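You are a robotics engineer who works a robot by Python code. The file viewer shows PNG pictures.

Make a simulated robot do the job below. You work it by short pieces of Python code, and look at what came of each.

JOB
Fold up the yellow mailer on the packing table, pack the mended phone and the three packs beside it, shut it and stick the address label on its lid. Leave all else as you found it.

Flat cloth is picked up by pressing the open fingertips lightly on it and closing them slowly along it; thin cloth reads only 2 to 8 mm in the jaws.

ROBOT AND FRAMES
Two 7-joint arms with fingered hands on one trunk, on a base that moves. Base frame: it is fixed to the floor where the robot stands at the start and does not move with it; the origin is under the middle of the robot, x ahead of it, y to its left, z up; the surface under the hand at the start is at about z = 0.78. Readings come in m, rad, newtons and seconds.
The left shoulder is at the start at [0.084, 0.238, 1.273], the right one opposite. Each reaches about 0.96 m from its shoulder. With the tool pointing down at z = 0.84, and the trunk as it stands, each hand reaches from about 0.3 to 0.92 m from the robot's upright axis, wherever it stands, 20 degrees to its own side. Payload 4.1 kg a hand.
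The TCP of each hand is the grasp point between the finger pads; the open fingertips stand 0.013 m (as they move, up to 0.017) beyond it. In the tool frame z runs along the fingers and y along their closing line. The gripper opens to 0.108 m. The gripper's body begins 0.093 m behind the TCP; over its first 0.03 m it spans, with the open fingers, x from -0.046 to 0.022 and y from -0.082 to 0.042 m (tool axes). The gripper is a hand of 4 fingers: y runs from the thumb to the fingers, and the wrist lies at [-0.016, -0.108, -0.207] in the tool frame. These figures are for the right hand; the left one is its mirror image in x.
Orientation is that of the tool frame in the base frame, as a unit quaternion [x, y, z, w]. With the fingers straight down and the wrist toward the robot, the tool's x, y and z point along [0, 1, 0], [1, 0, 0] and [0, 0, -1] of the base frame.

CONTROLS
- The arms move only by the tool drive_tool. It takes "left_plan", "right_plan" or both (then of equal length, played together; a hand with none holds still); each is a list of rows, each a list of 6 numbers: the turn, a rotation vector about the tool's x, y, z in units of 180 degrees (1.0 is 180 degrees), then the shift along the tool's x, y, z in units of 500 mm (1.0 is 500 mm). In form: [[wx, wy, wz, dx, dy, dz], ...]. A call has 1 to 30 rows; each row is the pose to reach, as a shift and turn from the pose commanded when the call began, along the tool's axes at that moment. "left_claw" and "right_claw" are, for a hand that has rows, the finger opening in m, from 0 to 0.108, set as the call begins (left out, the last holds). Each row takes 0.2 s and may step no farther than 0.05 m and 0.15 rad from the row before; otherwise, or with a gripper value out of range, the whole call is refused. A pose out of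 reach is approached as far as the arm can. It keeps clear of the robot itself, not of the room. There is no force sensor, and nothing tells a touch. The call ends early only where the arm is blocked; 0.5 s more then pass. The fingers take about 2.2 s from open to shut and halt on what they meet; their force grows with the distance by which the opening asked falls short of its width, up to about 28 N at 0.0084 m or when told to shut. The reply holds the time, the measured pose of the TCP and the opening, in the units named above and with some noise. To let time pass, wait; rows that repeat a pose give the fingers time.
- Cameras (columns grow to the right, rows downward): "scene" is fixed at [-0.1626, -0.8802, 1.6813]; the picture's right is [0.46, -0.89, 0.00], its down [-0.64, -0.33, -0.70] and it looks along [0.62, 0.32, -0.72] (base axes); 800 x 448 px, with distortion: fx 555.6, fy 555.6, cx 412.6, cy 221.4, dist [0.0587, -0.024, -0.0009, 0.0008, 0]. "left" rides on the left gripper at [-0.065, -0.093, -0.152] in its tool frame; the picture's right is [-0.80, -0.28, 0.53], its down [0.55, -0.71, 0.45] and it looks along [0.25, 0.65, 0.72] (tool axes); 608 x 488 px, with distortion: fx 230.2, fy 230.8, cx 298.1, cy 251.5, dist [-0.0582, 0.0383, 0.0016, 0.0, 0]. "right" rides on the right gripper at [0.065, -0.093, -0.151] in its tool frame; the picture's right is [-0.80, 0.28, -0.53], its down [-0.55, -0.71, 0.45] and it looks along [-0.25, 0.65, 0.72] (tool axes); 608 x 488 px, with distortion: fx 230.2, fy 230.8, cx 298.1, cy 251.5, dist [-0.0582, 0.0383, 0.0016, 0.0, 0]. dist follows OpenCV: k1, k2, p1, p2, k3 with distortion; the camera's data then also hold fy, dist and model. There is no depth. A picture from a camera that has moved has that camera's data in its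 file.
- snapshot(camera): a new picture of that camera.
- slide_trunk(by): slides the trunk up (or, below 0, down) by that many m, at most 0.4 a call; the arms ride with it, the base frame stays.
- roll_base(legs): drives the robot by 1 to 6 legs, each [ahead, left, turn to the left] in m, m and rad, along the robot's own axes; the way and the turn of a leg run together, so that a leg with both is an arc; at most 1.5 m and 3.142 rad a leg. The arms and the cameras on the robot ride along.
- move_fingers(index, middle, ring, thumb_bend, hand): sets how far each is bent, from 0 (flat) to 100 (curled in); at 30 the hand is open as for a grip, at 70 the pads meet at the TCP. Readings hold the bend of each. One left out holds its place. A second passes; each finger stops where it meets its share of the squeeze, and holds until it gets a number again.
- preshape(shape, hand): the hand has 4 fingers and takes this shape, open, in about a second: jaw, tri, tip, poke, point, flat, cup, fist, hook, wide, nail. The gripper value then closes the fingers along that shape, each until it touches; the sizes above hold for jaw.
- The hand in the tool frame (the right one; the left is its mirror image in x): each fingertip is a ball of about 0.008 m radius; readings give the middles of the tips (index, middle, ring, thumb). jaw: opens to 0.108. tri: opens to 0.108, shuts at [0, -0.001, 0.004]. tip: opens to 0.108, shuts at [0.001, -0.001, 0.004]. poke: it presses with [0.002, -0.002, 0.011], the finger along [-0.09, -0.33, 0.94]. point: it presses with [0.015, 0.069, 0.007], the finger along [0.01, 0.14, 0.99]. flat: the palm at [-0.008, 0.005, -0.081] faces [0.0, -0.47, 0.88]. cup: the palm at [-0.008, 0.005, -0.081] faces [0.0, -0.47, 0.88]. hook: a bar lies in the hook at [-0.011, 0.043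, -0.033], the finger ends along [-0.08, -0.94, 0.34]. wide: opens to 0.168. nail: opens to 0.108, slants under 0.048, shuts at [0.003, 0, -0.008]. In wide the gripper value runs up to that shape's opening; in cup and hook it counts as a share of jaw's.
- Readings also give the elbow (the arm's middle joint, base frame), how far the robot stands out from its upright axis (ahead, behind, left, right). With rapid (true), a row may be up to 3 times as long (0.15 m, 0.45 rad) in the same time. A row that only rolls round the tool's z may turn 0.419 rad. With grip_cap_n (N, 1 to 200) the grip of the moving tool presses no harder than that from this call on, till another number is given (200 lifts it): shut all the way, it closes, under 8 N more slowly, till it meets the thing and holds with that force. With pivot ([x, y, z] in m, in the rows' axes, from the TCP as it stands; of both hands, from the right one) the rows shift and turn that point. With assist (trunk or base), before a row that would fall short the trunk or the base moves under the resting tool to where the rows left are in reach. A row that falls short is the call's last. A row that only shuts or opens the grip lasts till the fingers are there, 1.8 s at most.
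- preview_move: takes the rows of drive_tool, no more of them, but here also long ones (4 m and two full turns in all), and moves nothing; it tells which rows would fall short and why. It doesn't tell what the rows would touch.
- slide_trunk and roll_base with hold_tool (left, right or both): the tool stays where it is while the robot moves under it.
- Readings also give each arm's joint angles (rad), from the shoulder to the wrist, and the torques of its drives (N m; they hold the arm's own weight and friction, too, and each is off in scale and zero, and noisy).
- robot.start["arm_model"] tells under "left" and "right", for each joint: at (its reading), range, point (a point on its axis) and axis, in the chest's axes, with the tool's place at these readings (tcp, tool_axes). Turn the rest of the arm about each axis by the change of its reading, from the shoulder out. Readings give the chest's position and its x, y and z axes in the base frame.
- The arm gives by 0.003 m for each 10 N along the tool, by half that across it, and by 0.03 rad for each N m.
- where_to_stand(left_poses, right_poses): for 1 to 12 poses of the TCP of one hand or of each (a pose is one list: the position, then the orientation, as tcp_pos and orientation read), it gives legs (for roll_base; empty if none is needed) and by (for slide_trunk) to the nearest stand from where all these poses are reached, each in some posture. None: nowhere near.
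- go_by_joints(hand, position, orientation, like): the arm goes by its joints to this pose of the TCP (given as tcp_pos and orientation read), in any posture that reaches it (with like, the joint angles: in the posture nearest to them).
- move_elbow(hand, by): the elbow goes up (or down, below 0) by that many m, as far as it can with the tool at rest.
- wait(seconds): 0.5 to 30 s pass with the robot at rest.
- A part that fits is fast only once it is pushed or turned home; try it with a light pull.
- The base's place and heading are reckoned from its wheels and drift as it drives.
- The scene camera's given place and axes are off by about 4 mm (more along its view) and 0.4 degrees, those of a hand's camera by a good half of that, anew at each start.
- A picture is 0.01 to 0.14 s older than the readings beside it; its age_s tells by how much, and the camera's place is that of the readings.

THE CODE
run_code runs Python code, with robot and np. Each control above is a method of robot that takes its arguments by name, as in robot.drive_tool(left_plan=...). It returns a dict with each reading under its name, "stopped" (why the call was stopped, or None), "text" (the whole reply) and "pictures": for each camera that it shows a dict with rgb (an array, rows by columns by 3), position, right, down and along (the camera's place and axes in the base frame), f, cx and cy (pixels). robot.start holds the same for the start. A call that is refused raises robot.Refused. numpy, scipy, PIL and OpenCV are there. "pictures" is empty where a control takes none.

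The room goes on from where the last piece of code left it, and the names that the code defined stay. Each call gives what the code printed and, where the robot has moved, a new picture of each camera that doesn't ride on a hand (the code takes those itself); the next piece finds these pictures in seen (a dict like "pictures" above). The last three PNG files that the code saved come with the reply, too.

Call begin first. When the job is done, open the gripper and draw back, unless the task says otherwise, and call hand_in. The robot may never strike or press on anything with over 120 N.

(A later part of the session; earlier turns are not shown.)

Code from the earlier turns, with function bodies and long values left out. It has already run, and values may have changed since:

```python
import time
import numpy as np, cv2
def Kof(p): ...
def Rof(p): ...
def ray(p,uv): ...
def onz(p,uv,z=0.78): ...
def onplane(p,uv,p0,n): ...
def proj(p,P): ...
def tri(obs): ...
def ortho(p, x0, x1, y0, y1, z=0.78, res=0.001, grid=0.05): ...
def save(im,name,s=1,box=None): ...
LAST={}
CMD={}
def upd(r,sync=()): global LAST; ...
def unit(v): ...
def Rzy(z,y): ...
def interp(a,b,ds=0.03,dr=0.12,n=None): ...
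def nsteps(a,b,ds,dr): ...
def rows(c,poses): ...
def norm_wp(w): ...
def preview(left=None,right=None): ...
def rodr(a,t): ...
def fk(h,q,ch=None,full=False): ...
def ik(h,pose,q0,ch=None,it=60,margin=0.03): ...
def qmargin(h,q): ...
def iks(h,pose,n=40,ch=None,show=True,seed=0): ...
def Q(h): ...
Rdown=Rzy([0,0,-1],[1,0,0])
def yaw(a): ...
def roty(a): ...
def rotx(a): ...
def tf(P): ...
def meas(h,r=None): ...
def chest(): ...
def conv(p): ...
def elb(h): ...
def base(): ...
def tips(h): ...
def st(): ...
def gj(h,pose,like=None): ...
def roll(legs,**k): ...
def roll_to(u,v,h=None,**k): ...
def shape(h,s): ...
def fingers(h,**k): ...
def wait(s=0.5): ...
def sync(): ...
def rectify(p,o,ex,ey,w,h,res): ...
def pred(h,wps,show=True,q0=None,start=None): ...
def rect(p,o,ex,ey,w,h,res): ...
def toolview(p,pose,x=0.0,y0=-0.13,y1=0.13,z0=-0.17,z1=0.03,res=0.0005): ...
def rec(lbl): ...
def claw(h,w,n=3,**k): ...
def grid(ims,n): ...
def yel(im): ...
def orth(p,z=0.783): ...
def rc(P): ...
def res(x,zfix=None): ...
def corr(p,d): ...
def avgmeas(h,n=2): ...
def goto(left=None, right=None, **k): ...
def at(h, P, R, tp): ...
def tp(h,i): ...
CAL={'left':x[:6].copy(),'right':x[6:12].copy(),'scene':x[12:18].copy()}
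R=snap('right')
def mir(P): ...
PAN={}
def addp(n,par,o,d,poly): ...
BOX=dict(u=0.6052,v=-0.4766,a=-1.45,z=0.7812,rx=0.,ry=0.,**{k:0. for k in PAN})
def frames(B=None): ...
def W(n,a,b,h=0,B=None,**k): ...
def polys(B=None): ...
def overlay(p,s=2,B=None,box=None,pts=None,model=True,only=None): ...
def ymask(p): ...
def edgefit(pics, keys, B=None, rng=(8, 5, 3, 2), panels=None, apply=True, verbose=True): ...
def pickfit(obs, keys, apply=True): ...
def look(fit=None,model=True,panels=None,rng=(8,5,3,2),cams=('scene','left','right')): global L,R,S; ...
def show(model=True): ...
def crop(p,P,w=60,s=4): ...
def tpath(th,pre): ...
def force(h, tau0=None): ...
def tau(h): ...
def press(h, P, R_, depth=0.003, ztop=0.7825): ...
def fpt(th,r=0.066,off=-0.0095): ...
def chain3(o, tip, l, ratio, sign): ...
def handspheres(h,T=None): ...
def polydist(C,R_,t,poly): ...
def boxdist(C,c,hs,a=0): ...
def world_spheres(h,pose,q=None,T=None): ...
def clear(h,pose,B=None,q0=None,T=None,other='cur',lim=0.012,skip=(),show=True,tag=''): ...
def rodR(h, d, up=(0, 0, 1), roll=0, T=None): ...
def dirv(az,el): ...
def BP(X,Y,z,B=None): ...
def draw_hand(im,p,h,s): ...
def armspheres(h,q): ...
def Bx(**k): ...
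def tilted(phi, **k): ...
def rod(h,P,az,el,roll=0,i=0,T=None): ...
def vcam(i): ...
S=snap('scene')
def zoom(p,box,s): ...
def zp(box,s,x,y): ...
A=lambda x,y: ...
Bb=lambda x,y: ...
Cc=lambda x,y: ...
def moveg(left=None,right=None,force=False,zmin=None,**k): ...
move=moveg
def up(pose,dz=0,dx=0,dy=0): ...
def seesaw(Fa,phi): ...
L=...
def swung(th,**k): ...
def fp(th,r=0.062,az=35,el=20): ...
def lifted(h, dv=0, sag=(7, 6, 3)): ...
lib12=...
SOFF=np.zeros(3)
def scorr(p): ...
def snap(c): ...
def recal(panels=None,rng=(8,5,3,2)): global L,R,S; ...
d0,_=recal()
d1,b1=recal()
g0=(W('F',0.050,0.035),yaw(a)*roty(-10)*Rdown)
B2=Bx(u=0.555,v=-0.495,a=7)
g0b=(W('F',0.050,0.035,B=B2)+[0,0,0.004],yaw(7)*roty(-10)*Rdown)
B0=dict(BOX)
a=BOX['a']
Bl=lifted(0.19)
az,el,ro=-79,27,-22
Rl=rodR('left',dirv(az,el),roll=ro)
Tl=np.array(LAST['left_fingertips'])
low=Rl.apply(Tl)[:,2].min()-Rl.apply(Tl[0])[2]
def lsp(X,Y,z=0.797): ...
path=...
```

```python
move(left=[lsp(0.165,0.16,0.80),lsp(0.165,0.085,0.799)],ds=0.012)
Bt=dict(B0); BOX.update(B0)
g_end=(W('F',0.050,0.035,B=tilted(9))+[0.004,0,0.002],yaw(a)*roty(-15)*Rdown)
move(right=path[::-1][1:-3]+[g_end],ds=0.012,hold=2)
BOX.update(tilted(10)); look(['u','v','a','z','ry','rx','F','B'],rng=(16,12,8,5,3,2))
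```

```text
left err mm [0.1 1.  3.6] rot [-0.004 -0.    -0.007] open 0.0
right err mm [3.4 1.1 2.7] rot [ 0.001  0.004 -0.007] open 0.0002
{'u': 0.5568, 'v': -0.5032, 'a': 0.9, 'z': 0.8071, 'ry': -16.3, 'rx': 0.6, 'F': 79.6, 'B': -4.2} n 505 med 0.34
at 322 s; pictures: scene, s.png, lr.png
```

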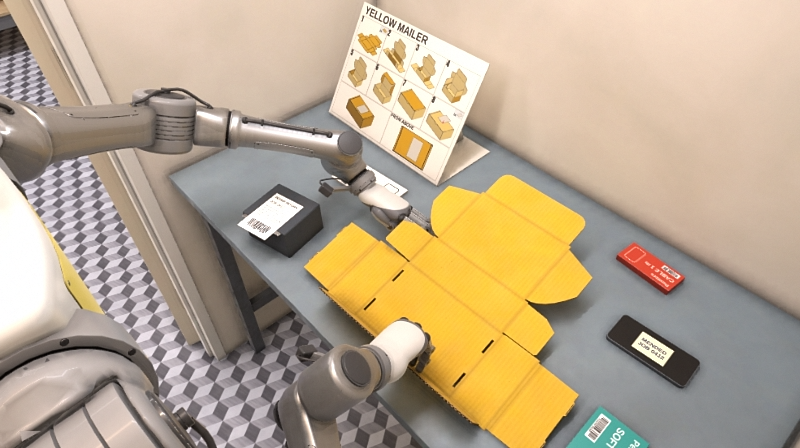

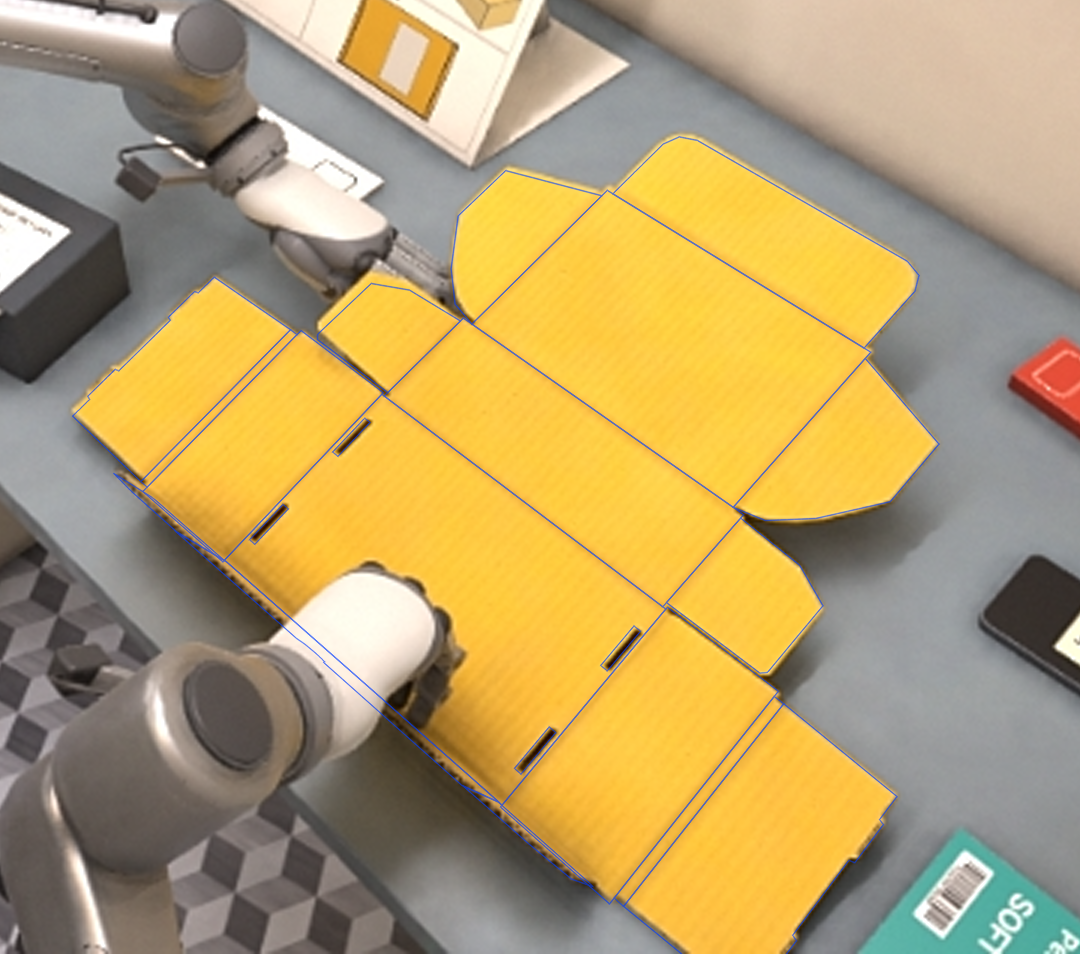

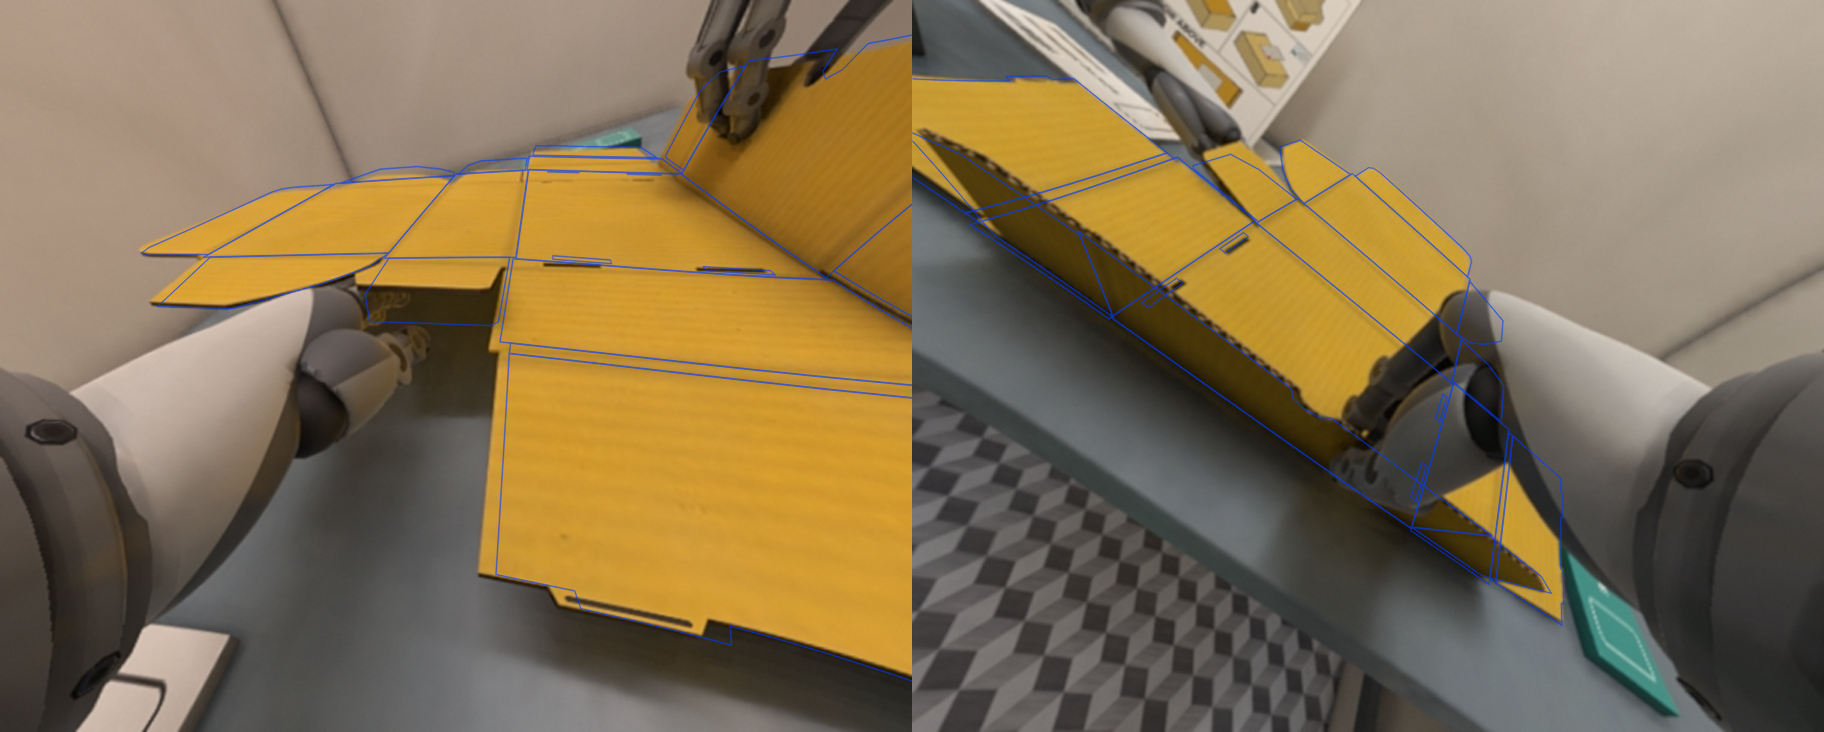

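```python
Bnow=dict(BOX)
c=W('base',-0.0745,0); B0=Bx(ry=0,rx=0,z=0.7812,B=0); c2=W('base',-0.0745,0,B=B0); B0['u']+=c[0]-c2[0]; B0['v']+=c[1]-c2[1]
print(B0['u'],B0['v'],tips('left'))
def lB(th,B=None,lidb=5,az=-80,el=12,ro=0,r=0.02,Y=0.09):
    B=dict(B or B0); B.update(B=th,lid=lidb); return rod('left',W('lid',r,Y,-0.011,B=B),az,el,ro),B
for th,az,el,ro in ((35,-82,15,-15),(50,-84,8,-5),(70,-88,8,10),(90,-88,12,20),(110,-88,16,30),(128,-88,20,30)):
    lp,B=lB(th,az=az,el=el,ro=ro); clear('left',lp,B,lim=0.03,other=None,tag=str(th))
```

```text
0.5597678423187071 -0.5029141536167254 [[ 0.706  -0.39    0.8189]
 [ 0.7315 -0.3933  0.8074]
 [ 0.7487 -0.3752  0.8029]
 [ 0.6833 -0.346   0.81  ]]
35 left ik 0.000 marg 0.68 elb [ 0.41 -0.08  1.06] | DL-indexM -10, lid-indexM -7, BL-thumbM 2, B-indexD 14, table-thumbM 16, disp-cam 23
50 left ik 0.000 marg 0.65 elb [ 0.4  -0.08  1.05] | DL-indexM -10, lid-indexM -5, BL-thumbM 9, disp-cam 11, B-indexD 14, table-thumbM 27
70 left ik 0.000 marg 0.68 elb [ 0.39 -0.05  1.04] | DL-indexP -8, lid-indexM -3, disp-cam 5, BL-thumbD 12, B-indexD 14
90 left ik 0.000 marg 0.76 elb [0.36 0.   1.05] | DL-indexP -3, lid-indexM -1, disp-cam 0, BL-thumbD 8, B-indexD 14, label-cam 20
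110 left ik 0.000 marg 0.86 elb [0.35 0.04 1.06] | lid-indexM 2, DL-indexM 2, disp-cam 4, BL-thumbD 7, B-indexD 14, label-cam 15
128 left ik 0.000 marg 0.87 elb [0.34 0.06 1.07] | lid-indexD 2, BL-thumbD 3, DL-thumbD 5, disp-cam 8, B-indexD 14, label-cam 15
at 322 s; pictures: none, as the robot has not moved
```

```python
for th,az,el,ro in ((22,-82,14,-20),(35,-84,12,-15),(50,-86,10,-12),(70,-90,10,-5),(90,-92,12,0),(110,-92,16,0),(128,-92,20,0)):
    lp,B=lB(th,az=az,el=el,ro=ro,r=0.05,lidb=8,Y=0.095); clear('left',lp,B,lim=0.03,other=None,tag=str(th))
```

```text
22 left ik 0.025 marg 0.43 elb [ 0.42 -0.14  1.06] | DL-indexM -9, lid-indexM -7, table-thumbM 11, BL-thumbM 19, glass-wrist 27, B-thumbD 28
35 left ik 0.005 marg 0.42 elb [ 0.42 -0.14  1.06] | DL-indexM -9, lid-indexM -6, BL-thumbM 19, B-thumbD 28
50 left ik 0.000 marg 0.64 elb [ 0.42 -0.08  1.07] | DL-indexP -11, lid-indexM -3, BL-thumbM 17, B-thumbD 26
70 left ik 0.000 marg 0.64 elb [ 0.4  -0.03  1.07] | DL-indexP -3, lid-indexM -0, BL-thumbM 17, B-thumbD 27
90 left ik 0.000 marg 0.67 elb [0.38 0.01 1.07] | DL-thumbD -1, lid-indexD 2, BL-thumbM 17, B-thumbD 27
110 left ik 0.000 marg 0.74 elb [0.36 0.05 1.08] | DL-thumbD -8, lid-indexD 2, BL-thumbM 22
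128 left ik 0.000 marg 0.83 elb [0.35 0.07 1.1 ] | DL-thumbD -9, lid-indexD 2, BL-thumbM 29
at 322 s; pictures: none, as the robot has not moved
```

```python
lp,_=lB(17,az=-77,el=16,ro=-20,r=0.04,lidb=0,Y=0.092)
move(left=lp,ds=0.008)
claw('right',0.045)
move(right=up(CMD['right'],0.09,-0.015),quiet=True); claw('right',0.108)
Rr=yaw(70)*Rdown
BOX.update(tilted(12,u=B0['u'],v=B0['v']) if False else BOX)
move(right=(BP(-0.005,0.025,0.92,B0),Rr),quiet=True)
look(['u','v','a','z','ry','rx','F','B'],rng=(16,12,8,5,3,2))
```

```text
left err mm [-0.1 -1.7  2.4] rot [-0.002  0.001 -0.005] open 0.0
{'u': 0.5514, 'v': -0.5245, 'a': -2.9, 'z': 0.81, 'ry': -3.6, 'rx': 4.1, 'F': 73.4, 'B': 10.6} n 533 med 0.22
at 333 s; pictures: scene, s.png, lr.png
```

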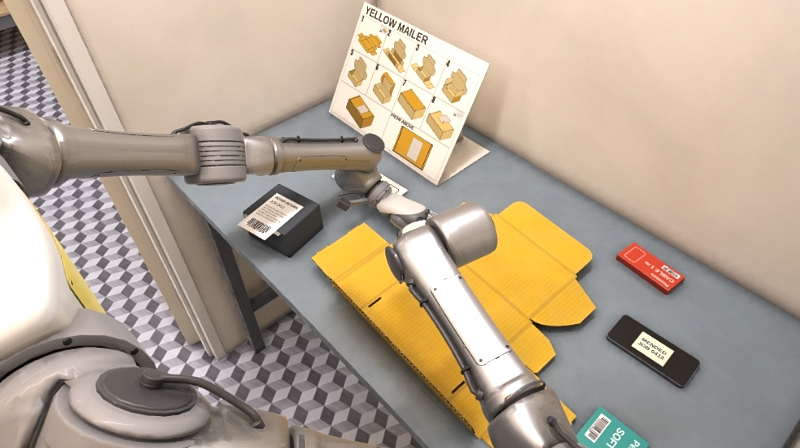

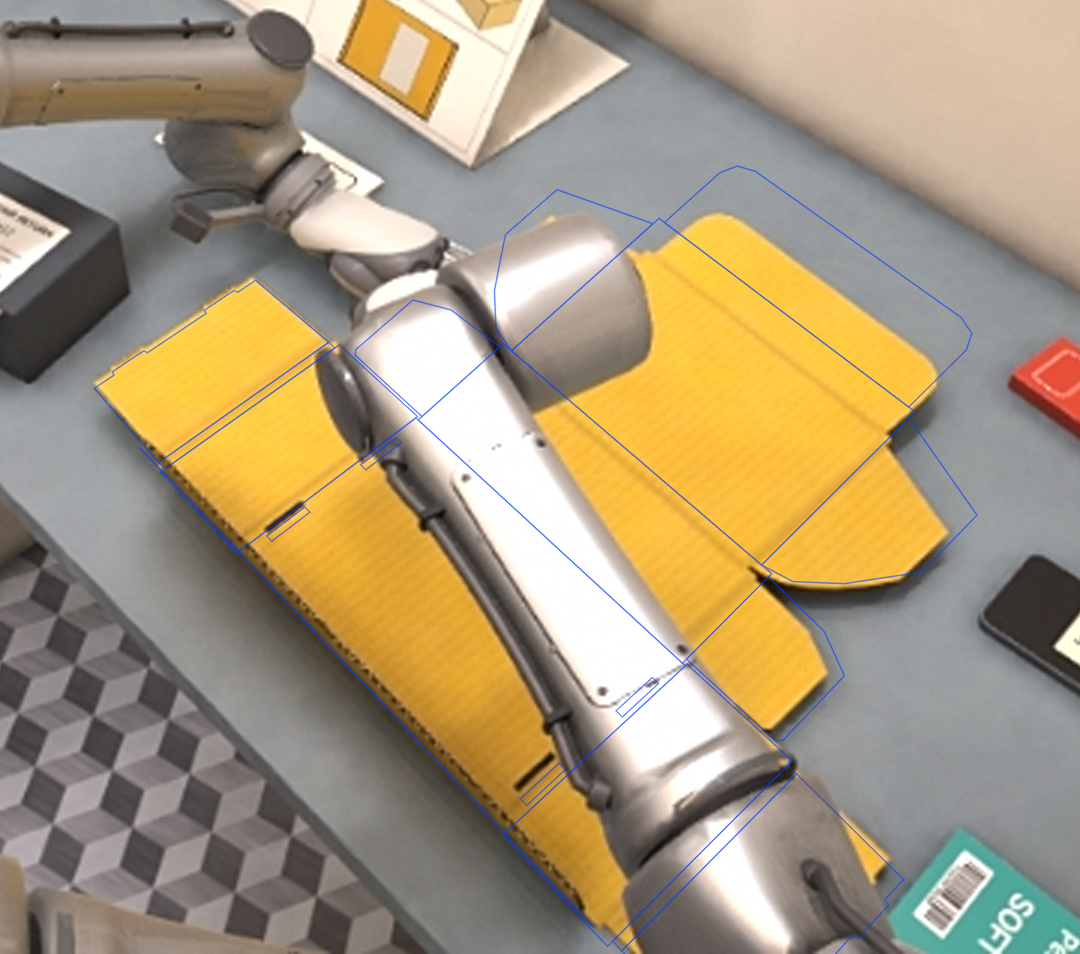

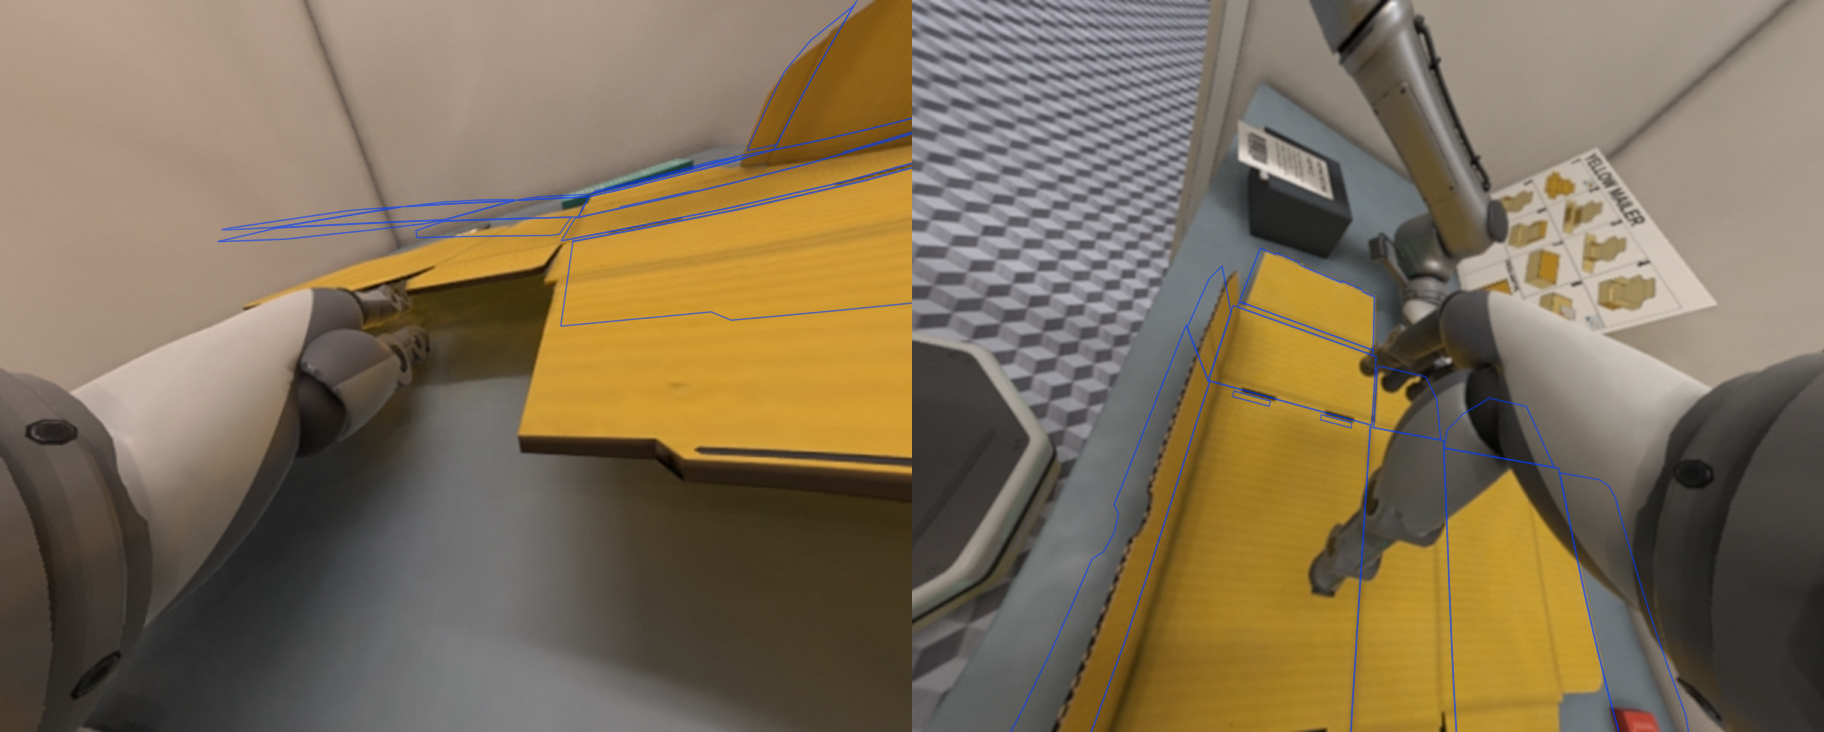

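```python
BOX.update(B=0,lid=0,rx=7,ry=-3,z=0.815,F=78)
edgefit([S,L,R],['u','v','a','z','ry','rx'],rng=(20,16,12,8,5,3,2))
edgefit([S,L,R],['u','v','a','z','ry','rx','F','B','SR','SL'],rng=(8,5,3,2)); show()
print(tips('left'))
```

```text
{'u': 0.5476, 'v': -0.5193, 'a': -1.9, 'z': 0.8176, 'ry': -0.8, 'rx': 6.3} n 662 med 0.25
{'u': 0.5497, 'v': -0.52, 'a': -1.7, 'z': 0.8138, 'ry': -2.1, 'rx': 6.5, 'F': 71.7, 'B': -0.6, 'SR': 3.8, 'SL': 0.6} n 845 med 0.24
[[ 0.7485 -0.409   0.8018]
 [ 0.7739 -0.4132  0.7967]
 [ 0.7925 -0.3962  0.7905]
 [ 0.7261 -0.3685  0.7878]]
at 333 s; pictures: s.png, lr.png
```

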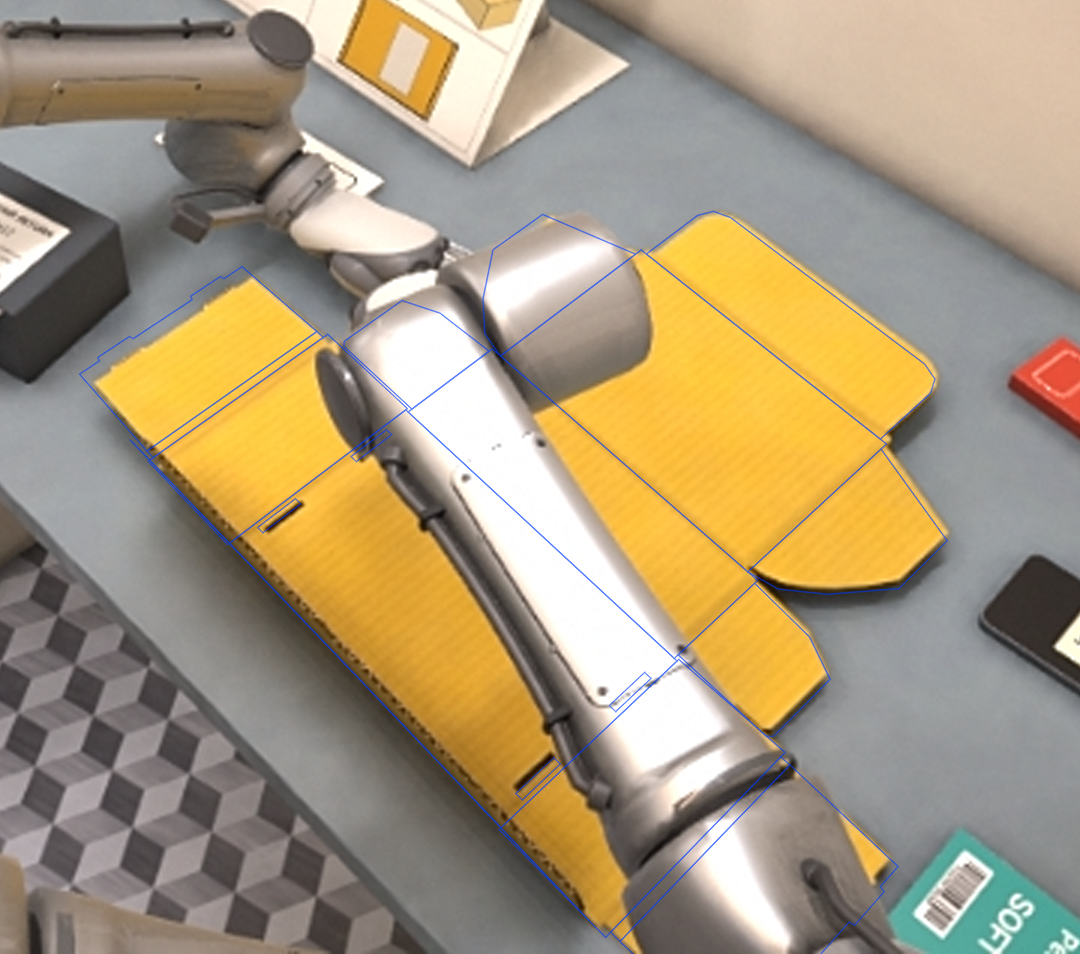

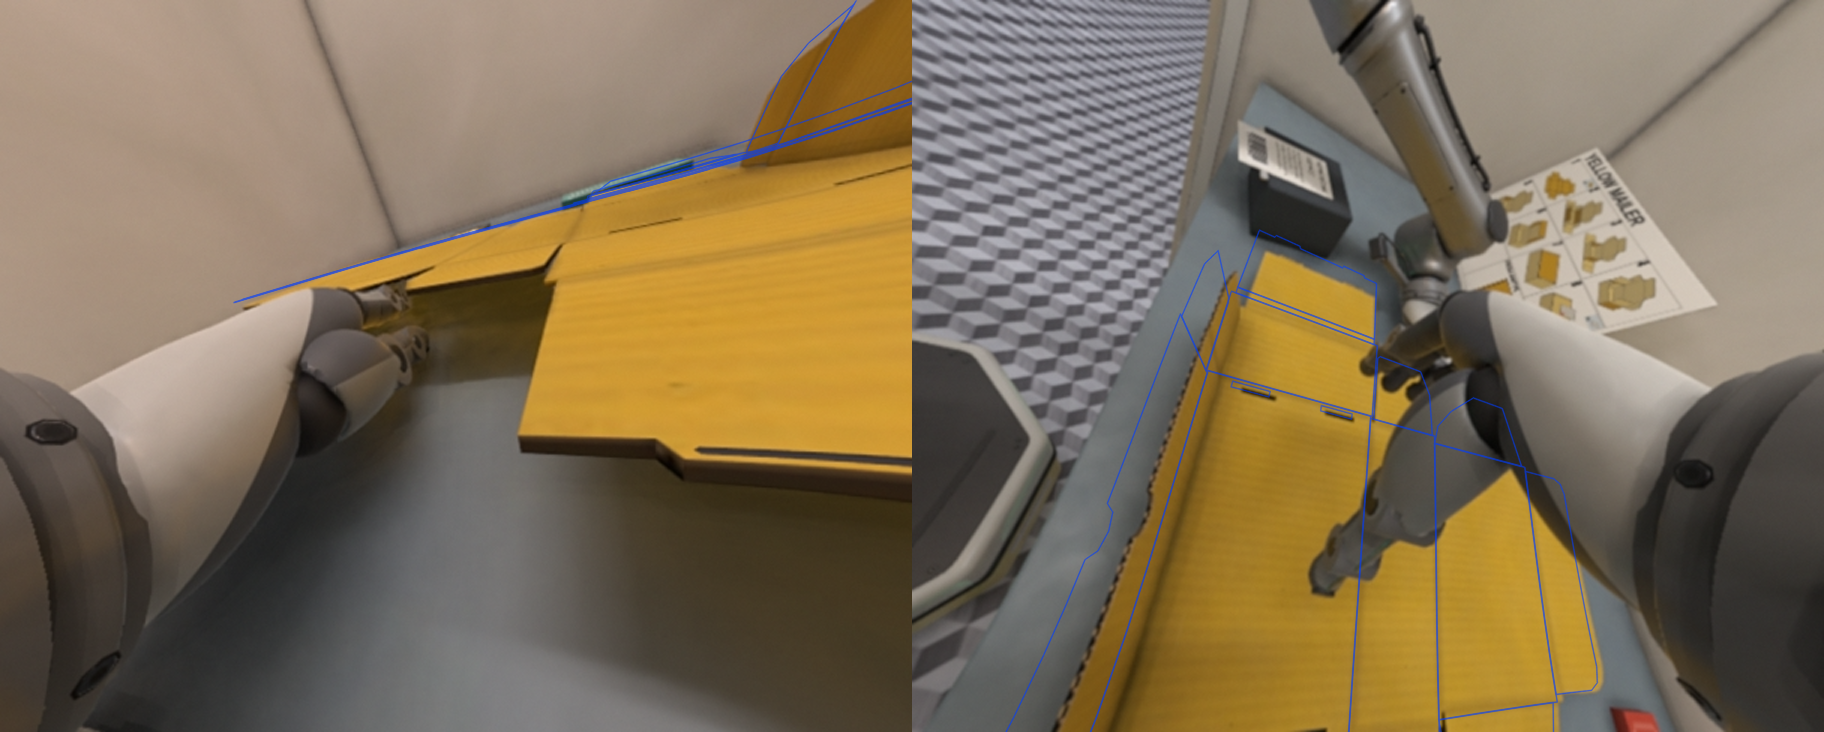

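```python
move(left=up(CMD['left'],0.008,0,-0.012),ds=0.005,quiet=True)
Rr=yaw(70)*Rdown; t0=tau('right')
move(right=[([0.552,-0.485,0.84],Rr),([0.552,-0.485,0.805],Rr)],ds=0.008,hold=1); t0=tau('right')
move(right=([0.552,-0.485,0.790],Rr),ds=0.004,hold=1); print(force('right',t0),tips('right')[:,2])
BOX.update(ry=0,rx=0,z=0.7812,B=12,SR=0,SL=0,F=76,v=-0.517)
look(['u','v','a','F','B','lid'],rng=(12,8,5,3,2))
```

```text
right err mm [0.7 0.  3.9] rot [ 0.008 -0.    -0.007] open 0.1053
right err mm [3.8 0.7 5.3] rot [ 0.016 -0.004 -0.007] open 0.105
[2.1976 1.2127 3.6759] [0.7917 0.7923 0.7963 0.792 ]
{'u': 0.5595, 'v': -0.5214, 'a': -4.3, 'F': 69.8, 'B': 21.6, 'lid': -12.9} n 352 med 0.33
at 339 s; pictures: scene, s.png, lr.png
```

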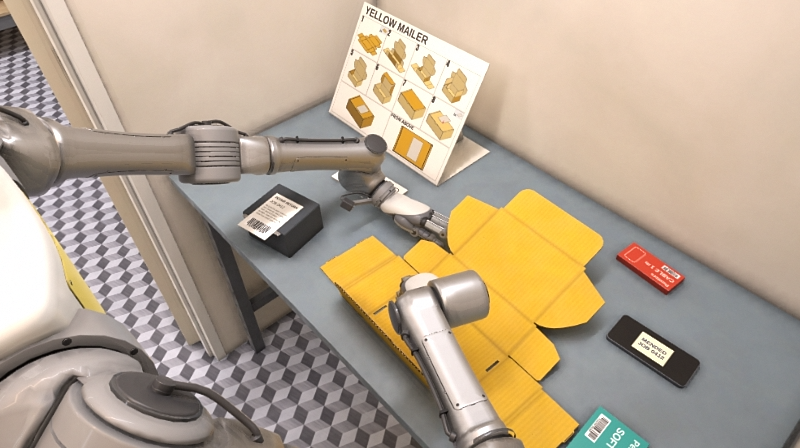

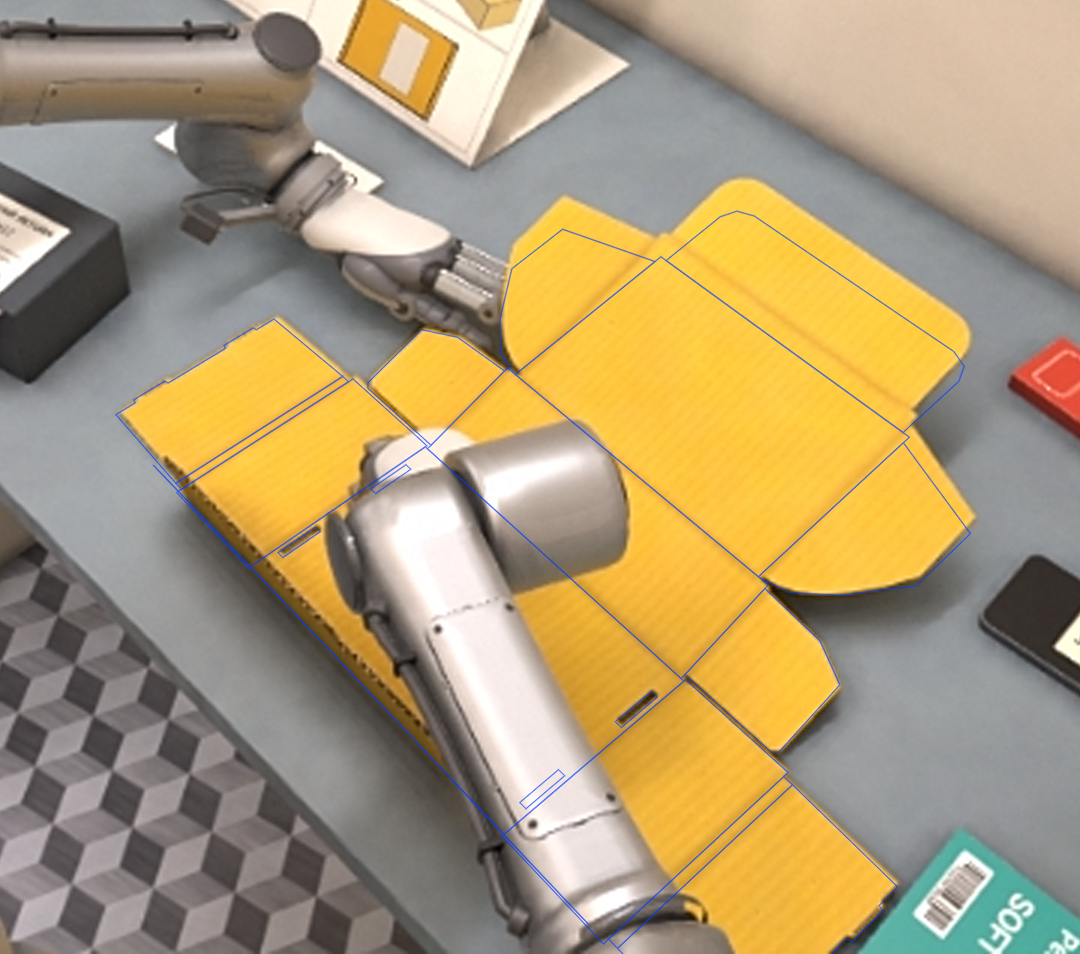

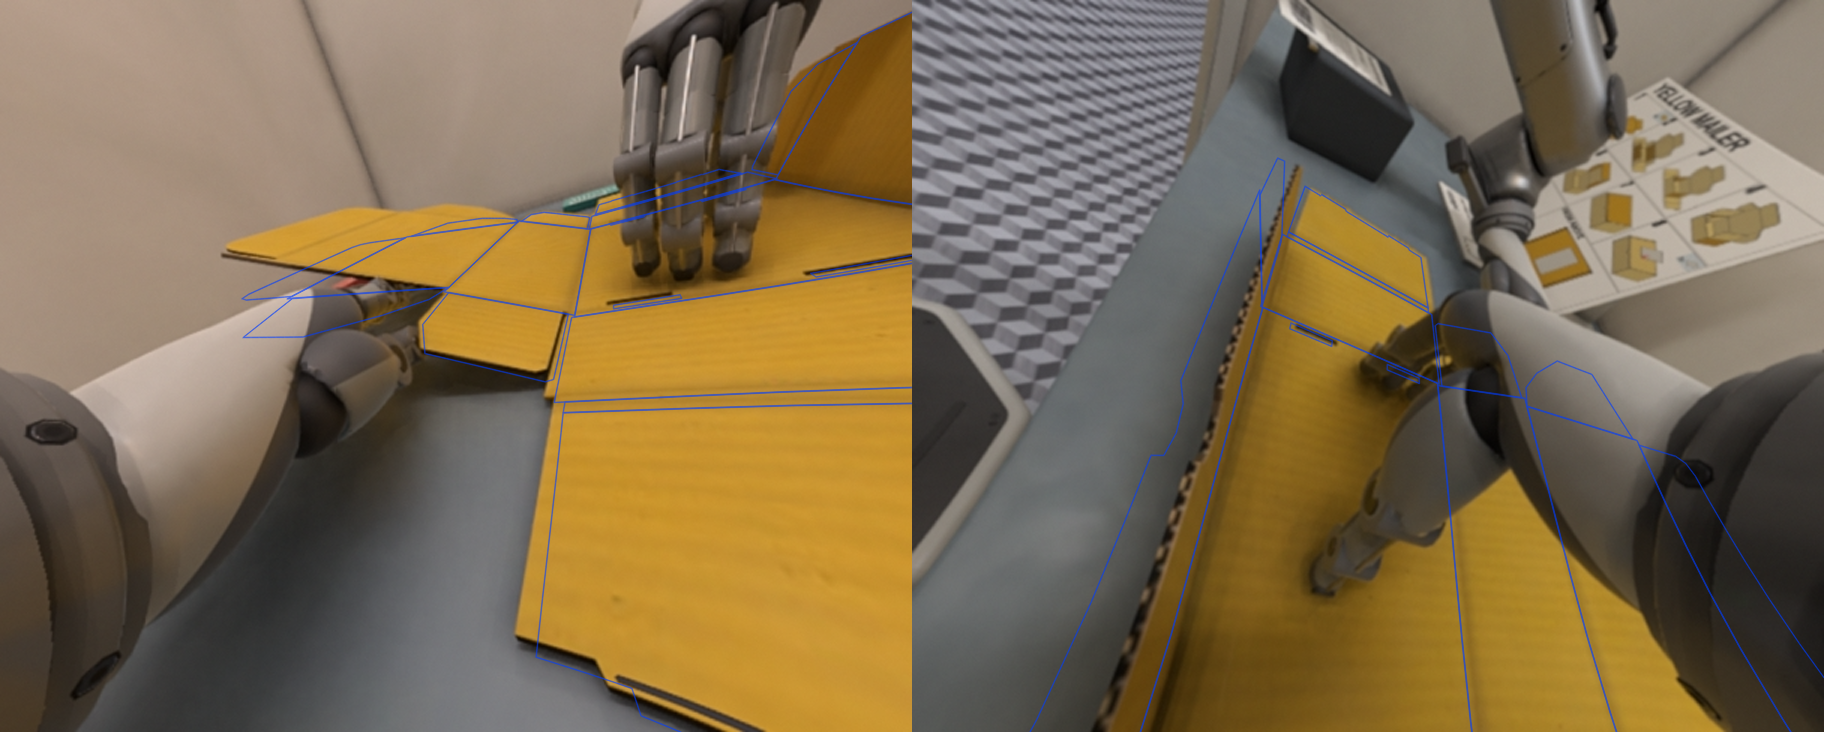

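```python
lib13=r'''
from scipy.ndimage import map_coordinates
def subtree(k):
    out=[k]
    for n,(par,*_) in PAN.items():
        if par in out: out.append(n)
    return out
def gradmaps(p):
    if 'G' not in p:
        g=cv2.GaussianBlur(np.log(p['rgb'][...,:2].astype(np.float32).mean(2)+15),(0,0),1.0); M=cv2.GaussianBlur(ymask(p),(0,0),1.0)
        near=cv2.dilate((ymask(p)>0.5).astype(np.uint8),np.ones((5,5),np.uint8)).astype(np.float32)
        p['G']=[np.gradient(g)[1]*near,np.gradient(g)[0]*near,np.gradient(M)[1],np.gradient(M)[0]]
    return p['G']
def score(pics,B,panels):
    PP=polys(B); X=[];D=[]
    for n in panels:
        P=PP[n]
        for i in range(len(P) if n=='base' or n.startswith('slot') else len(P)-1):
            a,b=P[i],P[(i+1)%len(P)]; m=max(1,int(np.linalg.norm(b-a)/0.004)); f=((np.arange(m)+0.5)/m)[:,None]; X.append(a+(b-a)*f); D.append(np.tile(unit(b-a)*0.001,(m,1)))
    X=np.vstack(X);D=np.vstack(D); s=0
    for p in pics:
        G=gradmaps(p); c=(X-p['position'])@Rof(p).T; ok=(c[:,2]>0.03)&(np.hypot(c[:,0],c[:,1])<1.8*c[:,2])
        if not ok.any(): continue
        uv=proj(p,X[ok]); tg=proj(p,X[ok]+D[ok])-uv; tg/=np.linalg.norm(tg,axis=1,keepdims=True)+1e-12
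        v=[map_coordinates(g,[uv[:,1],uv[:,0]],order=1,cval=0) for g in G]
        s+=(np.minimum(np.abs(-v[0]*tg[:,1]+v[1]*tg[:,0])/0.08,1)*0.5+np.minimum(np.abs(-v[2]*tg[:,1]+v[3]*tg[:,0])/0.2,1)).sum()
    return s/len(X)
def scan(k,lo,hi,pics=None,panels=None,step=1.0,apply=True,show=True):
    pics=pics or [S,L,R]; panels=panels or subtree(k); A=np.arange(lo,hi+1e-6,step)
    sc=np.array([score(pics,Bx(**{k:a}),panels) for a in A]); i=sc.argmax()
    A2=A[i]+np.arange(-1,1.01,0.25)*step; s2=[score(pics,Bx(**{k:a}),panels) for a in A2]; best=A2[int(np.argmax(s2))]
    if show: print(k,round(float(best),2),'score %.2f median %.2f'%(max(s2),np.median(sc)))
    if apply: BOX[k]=float(best)
    return best
def fitbase(panels=('base','SL','SR','IL','IR','ML','MR'),rng=(10,6,4,3,2)):
    edgefit([S,L,R],['u','v','a'],panels=list(panels),rng=rng)
def shots():
    global S,L,R
    S,L,R=snap('scene'),snap('left'),snap('right')
'''
open('lib13.py','w').write(lib13); exec(lib13)
t0_=time.time()
BOX.update(lid=0); fitbase(); scan('F',60,100); scan('B',5,35,panels=['B','BR','lid','T','DR']); scan('lid',-10,15,panels=['lid','T','DR']); scan('DL',-5,40); show(); print(time.time()-t0_)
```

```text
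{'u': 0.561, 'v': -0.5214, 'a': -4.5} n 154 med 0.44
F 70.0 score 1.10 median 0.46
B 21.25 score 1.36 median 0.39
lid -0.25 score 1.56 median 0.56
DL 21.0 score 2.38 median 1.50
4.5174479484558105
at 339 s; pictures: s.png, lr.png
```

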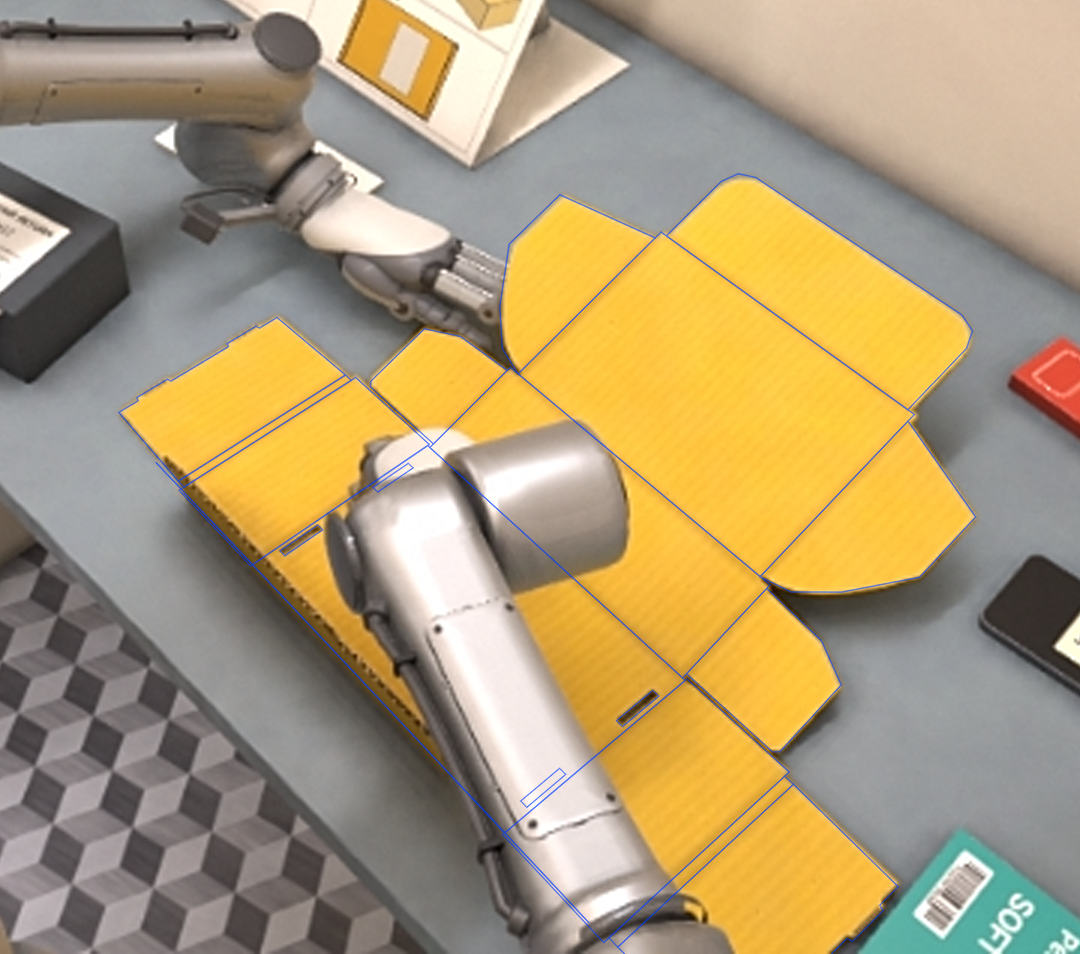

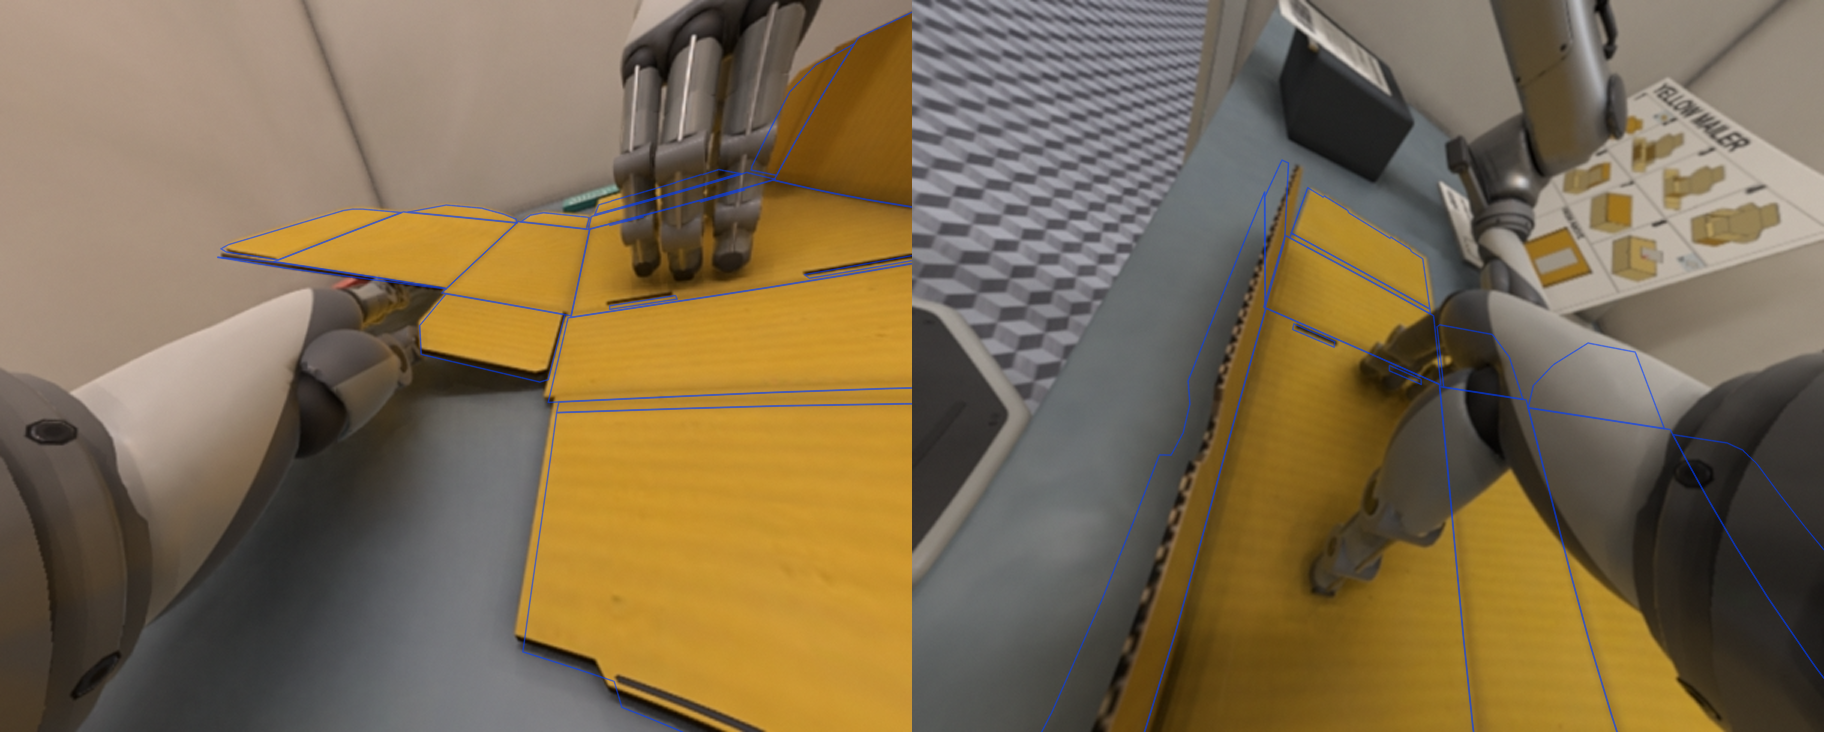

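```python
BOX.update(F=78,DL=0); B0=dict(BOX); a=BOX['a']
move(right=up(CMD['right'],-0.002),quiet=True)
seq=[]
for th in (22,28,35,42,50,58,66,75,85):
    az=np.interp(th,[22,50,85],[-80,-87,-93]); el=np.interp(th,[22,50,85],[14,10,12]); ro=np.interp(th,[22,50,85],[-18,-12,0])
    lp,B=lB(th,az=az,el=el,ro=ro,r=0.04,lidb=3,Y=0.092); seq.append(lp)
    if th in (22,50,85): clear('left',lp,B,lim=0.02,tag=str(th))
clear('right',CMD['right'],Bx(B=90,lid=8),lim=0.03)
move(left=seq,ds=0.008,hold=2)
BOX.update(B=82,lid=3,DL=5); shots(); fitbase(); scan('B',60,100,panels=['B','BR','BL']); scan('lid',-10,25,panels=['lid','T','DR']); show()
```

```text
22 left ik 0.019 marg 0.57 elb [ 0.4  -0.15  1.03] | DL-middleP -11, lid-indexM -8, table-thumbM 2, BL-thumbM 7, B-thumbD 19
50 left ik 0.002 marg 0.33 elb [ 0.43 -0.17  1.08] | DL-indexM -11, lid-indexM -5, BL-thumbM 6, B-thumbD 17
85 left ik 0.000 marg 0.70 elb [ 0.4  -0.04  1.07] | DL-indexP -4, lid-indexM 0, BL-thumbM 8, B-thumbD 19
 right ik 0.000 marg 0.64 elb [ 0.31 -0.85  1.04] | base-middleD -7, table-middleD -5, SL-indexD 13, T-j6 13, lid-j6 13, DR-j6 20, B-ringP 29
left pred q [ 0.67  0.25 -0.2   1.09  1.52 -1.4  -1.37] ikerr 0.0202 marg 0.04 elbV -0.11 elbZmin 1.00
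Traceback (most recent call last):
  File "code61", line 10, in <module>
    move(left=seq,ds=0.008,hold=2)
    ~~~~^^^^^^^^^^^^^^^^^^^^^^^^^^
RuntimeError: guard: left
at 340 s; pictures: scene
```

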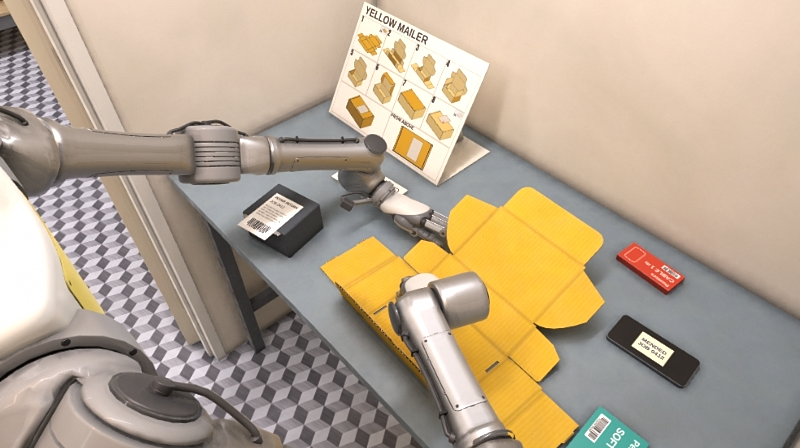

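```python
seq=[]
for th in (23,28,35,42,50,58,66,75,85):
    az=np.interp(th,[22,50,85],[-72,-80,-93]); el=np.interp(th,[22,50,85],[15,11,12]); ro=np.interp(th,[22,50,85],[-18,-12,0])
    lp,B=lB(th,az=az,el=el,ro=ro,r=0.04,lidb=3,Y=0.092); seq.append(lp)
pred('left',seq)
move(left=seq,ds=0.008,hold=2)
BOX.update(B=82,lid=3,DL=5); shots(); fitbase(); scan('B',60,100,panels=['B','BR','BL']); scan('lid',-10,25,panels=['lid','T','DR']); show()
```

```text
left pred q [ 0.84  0.53 -0.83  1.06  2.15 -1.04 -1.5 ] ikerr 0.0001 marg 0.63 elbV -0.04 elbZmin 1.05
left err mm [-1.9 -2.   3.8] rot [-0.     0.008  0.002] open 0.1039
{'u': 0.5574, 'v': -0.5277, 'a': -7.6} n 101 med 0.41
B 85.25 score 0.75 median 0.48
lid 5.0 score 0.56 median 0.24
at 345 s; pictures: scene, s.png, lr.png
```

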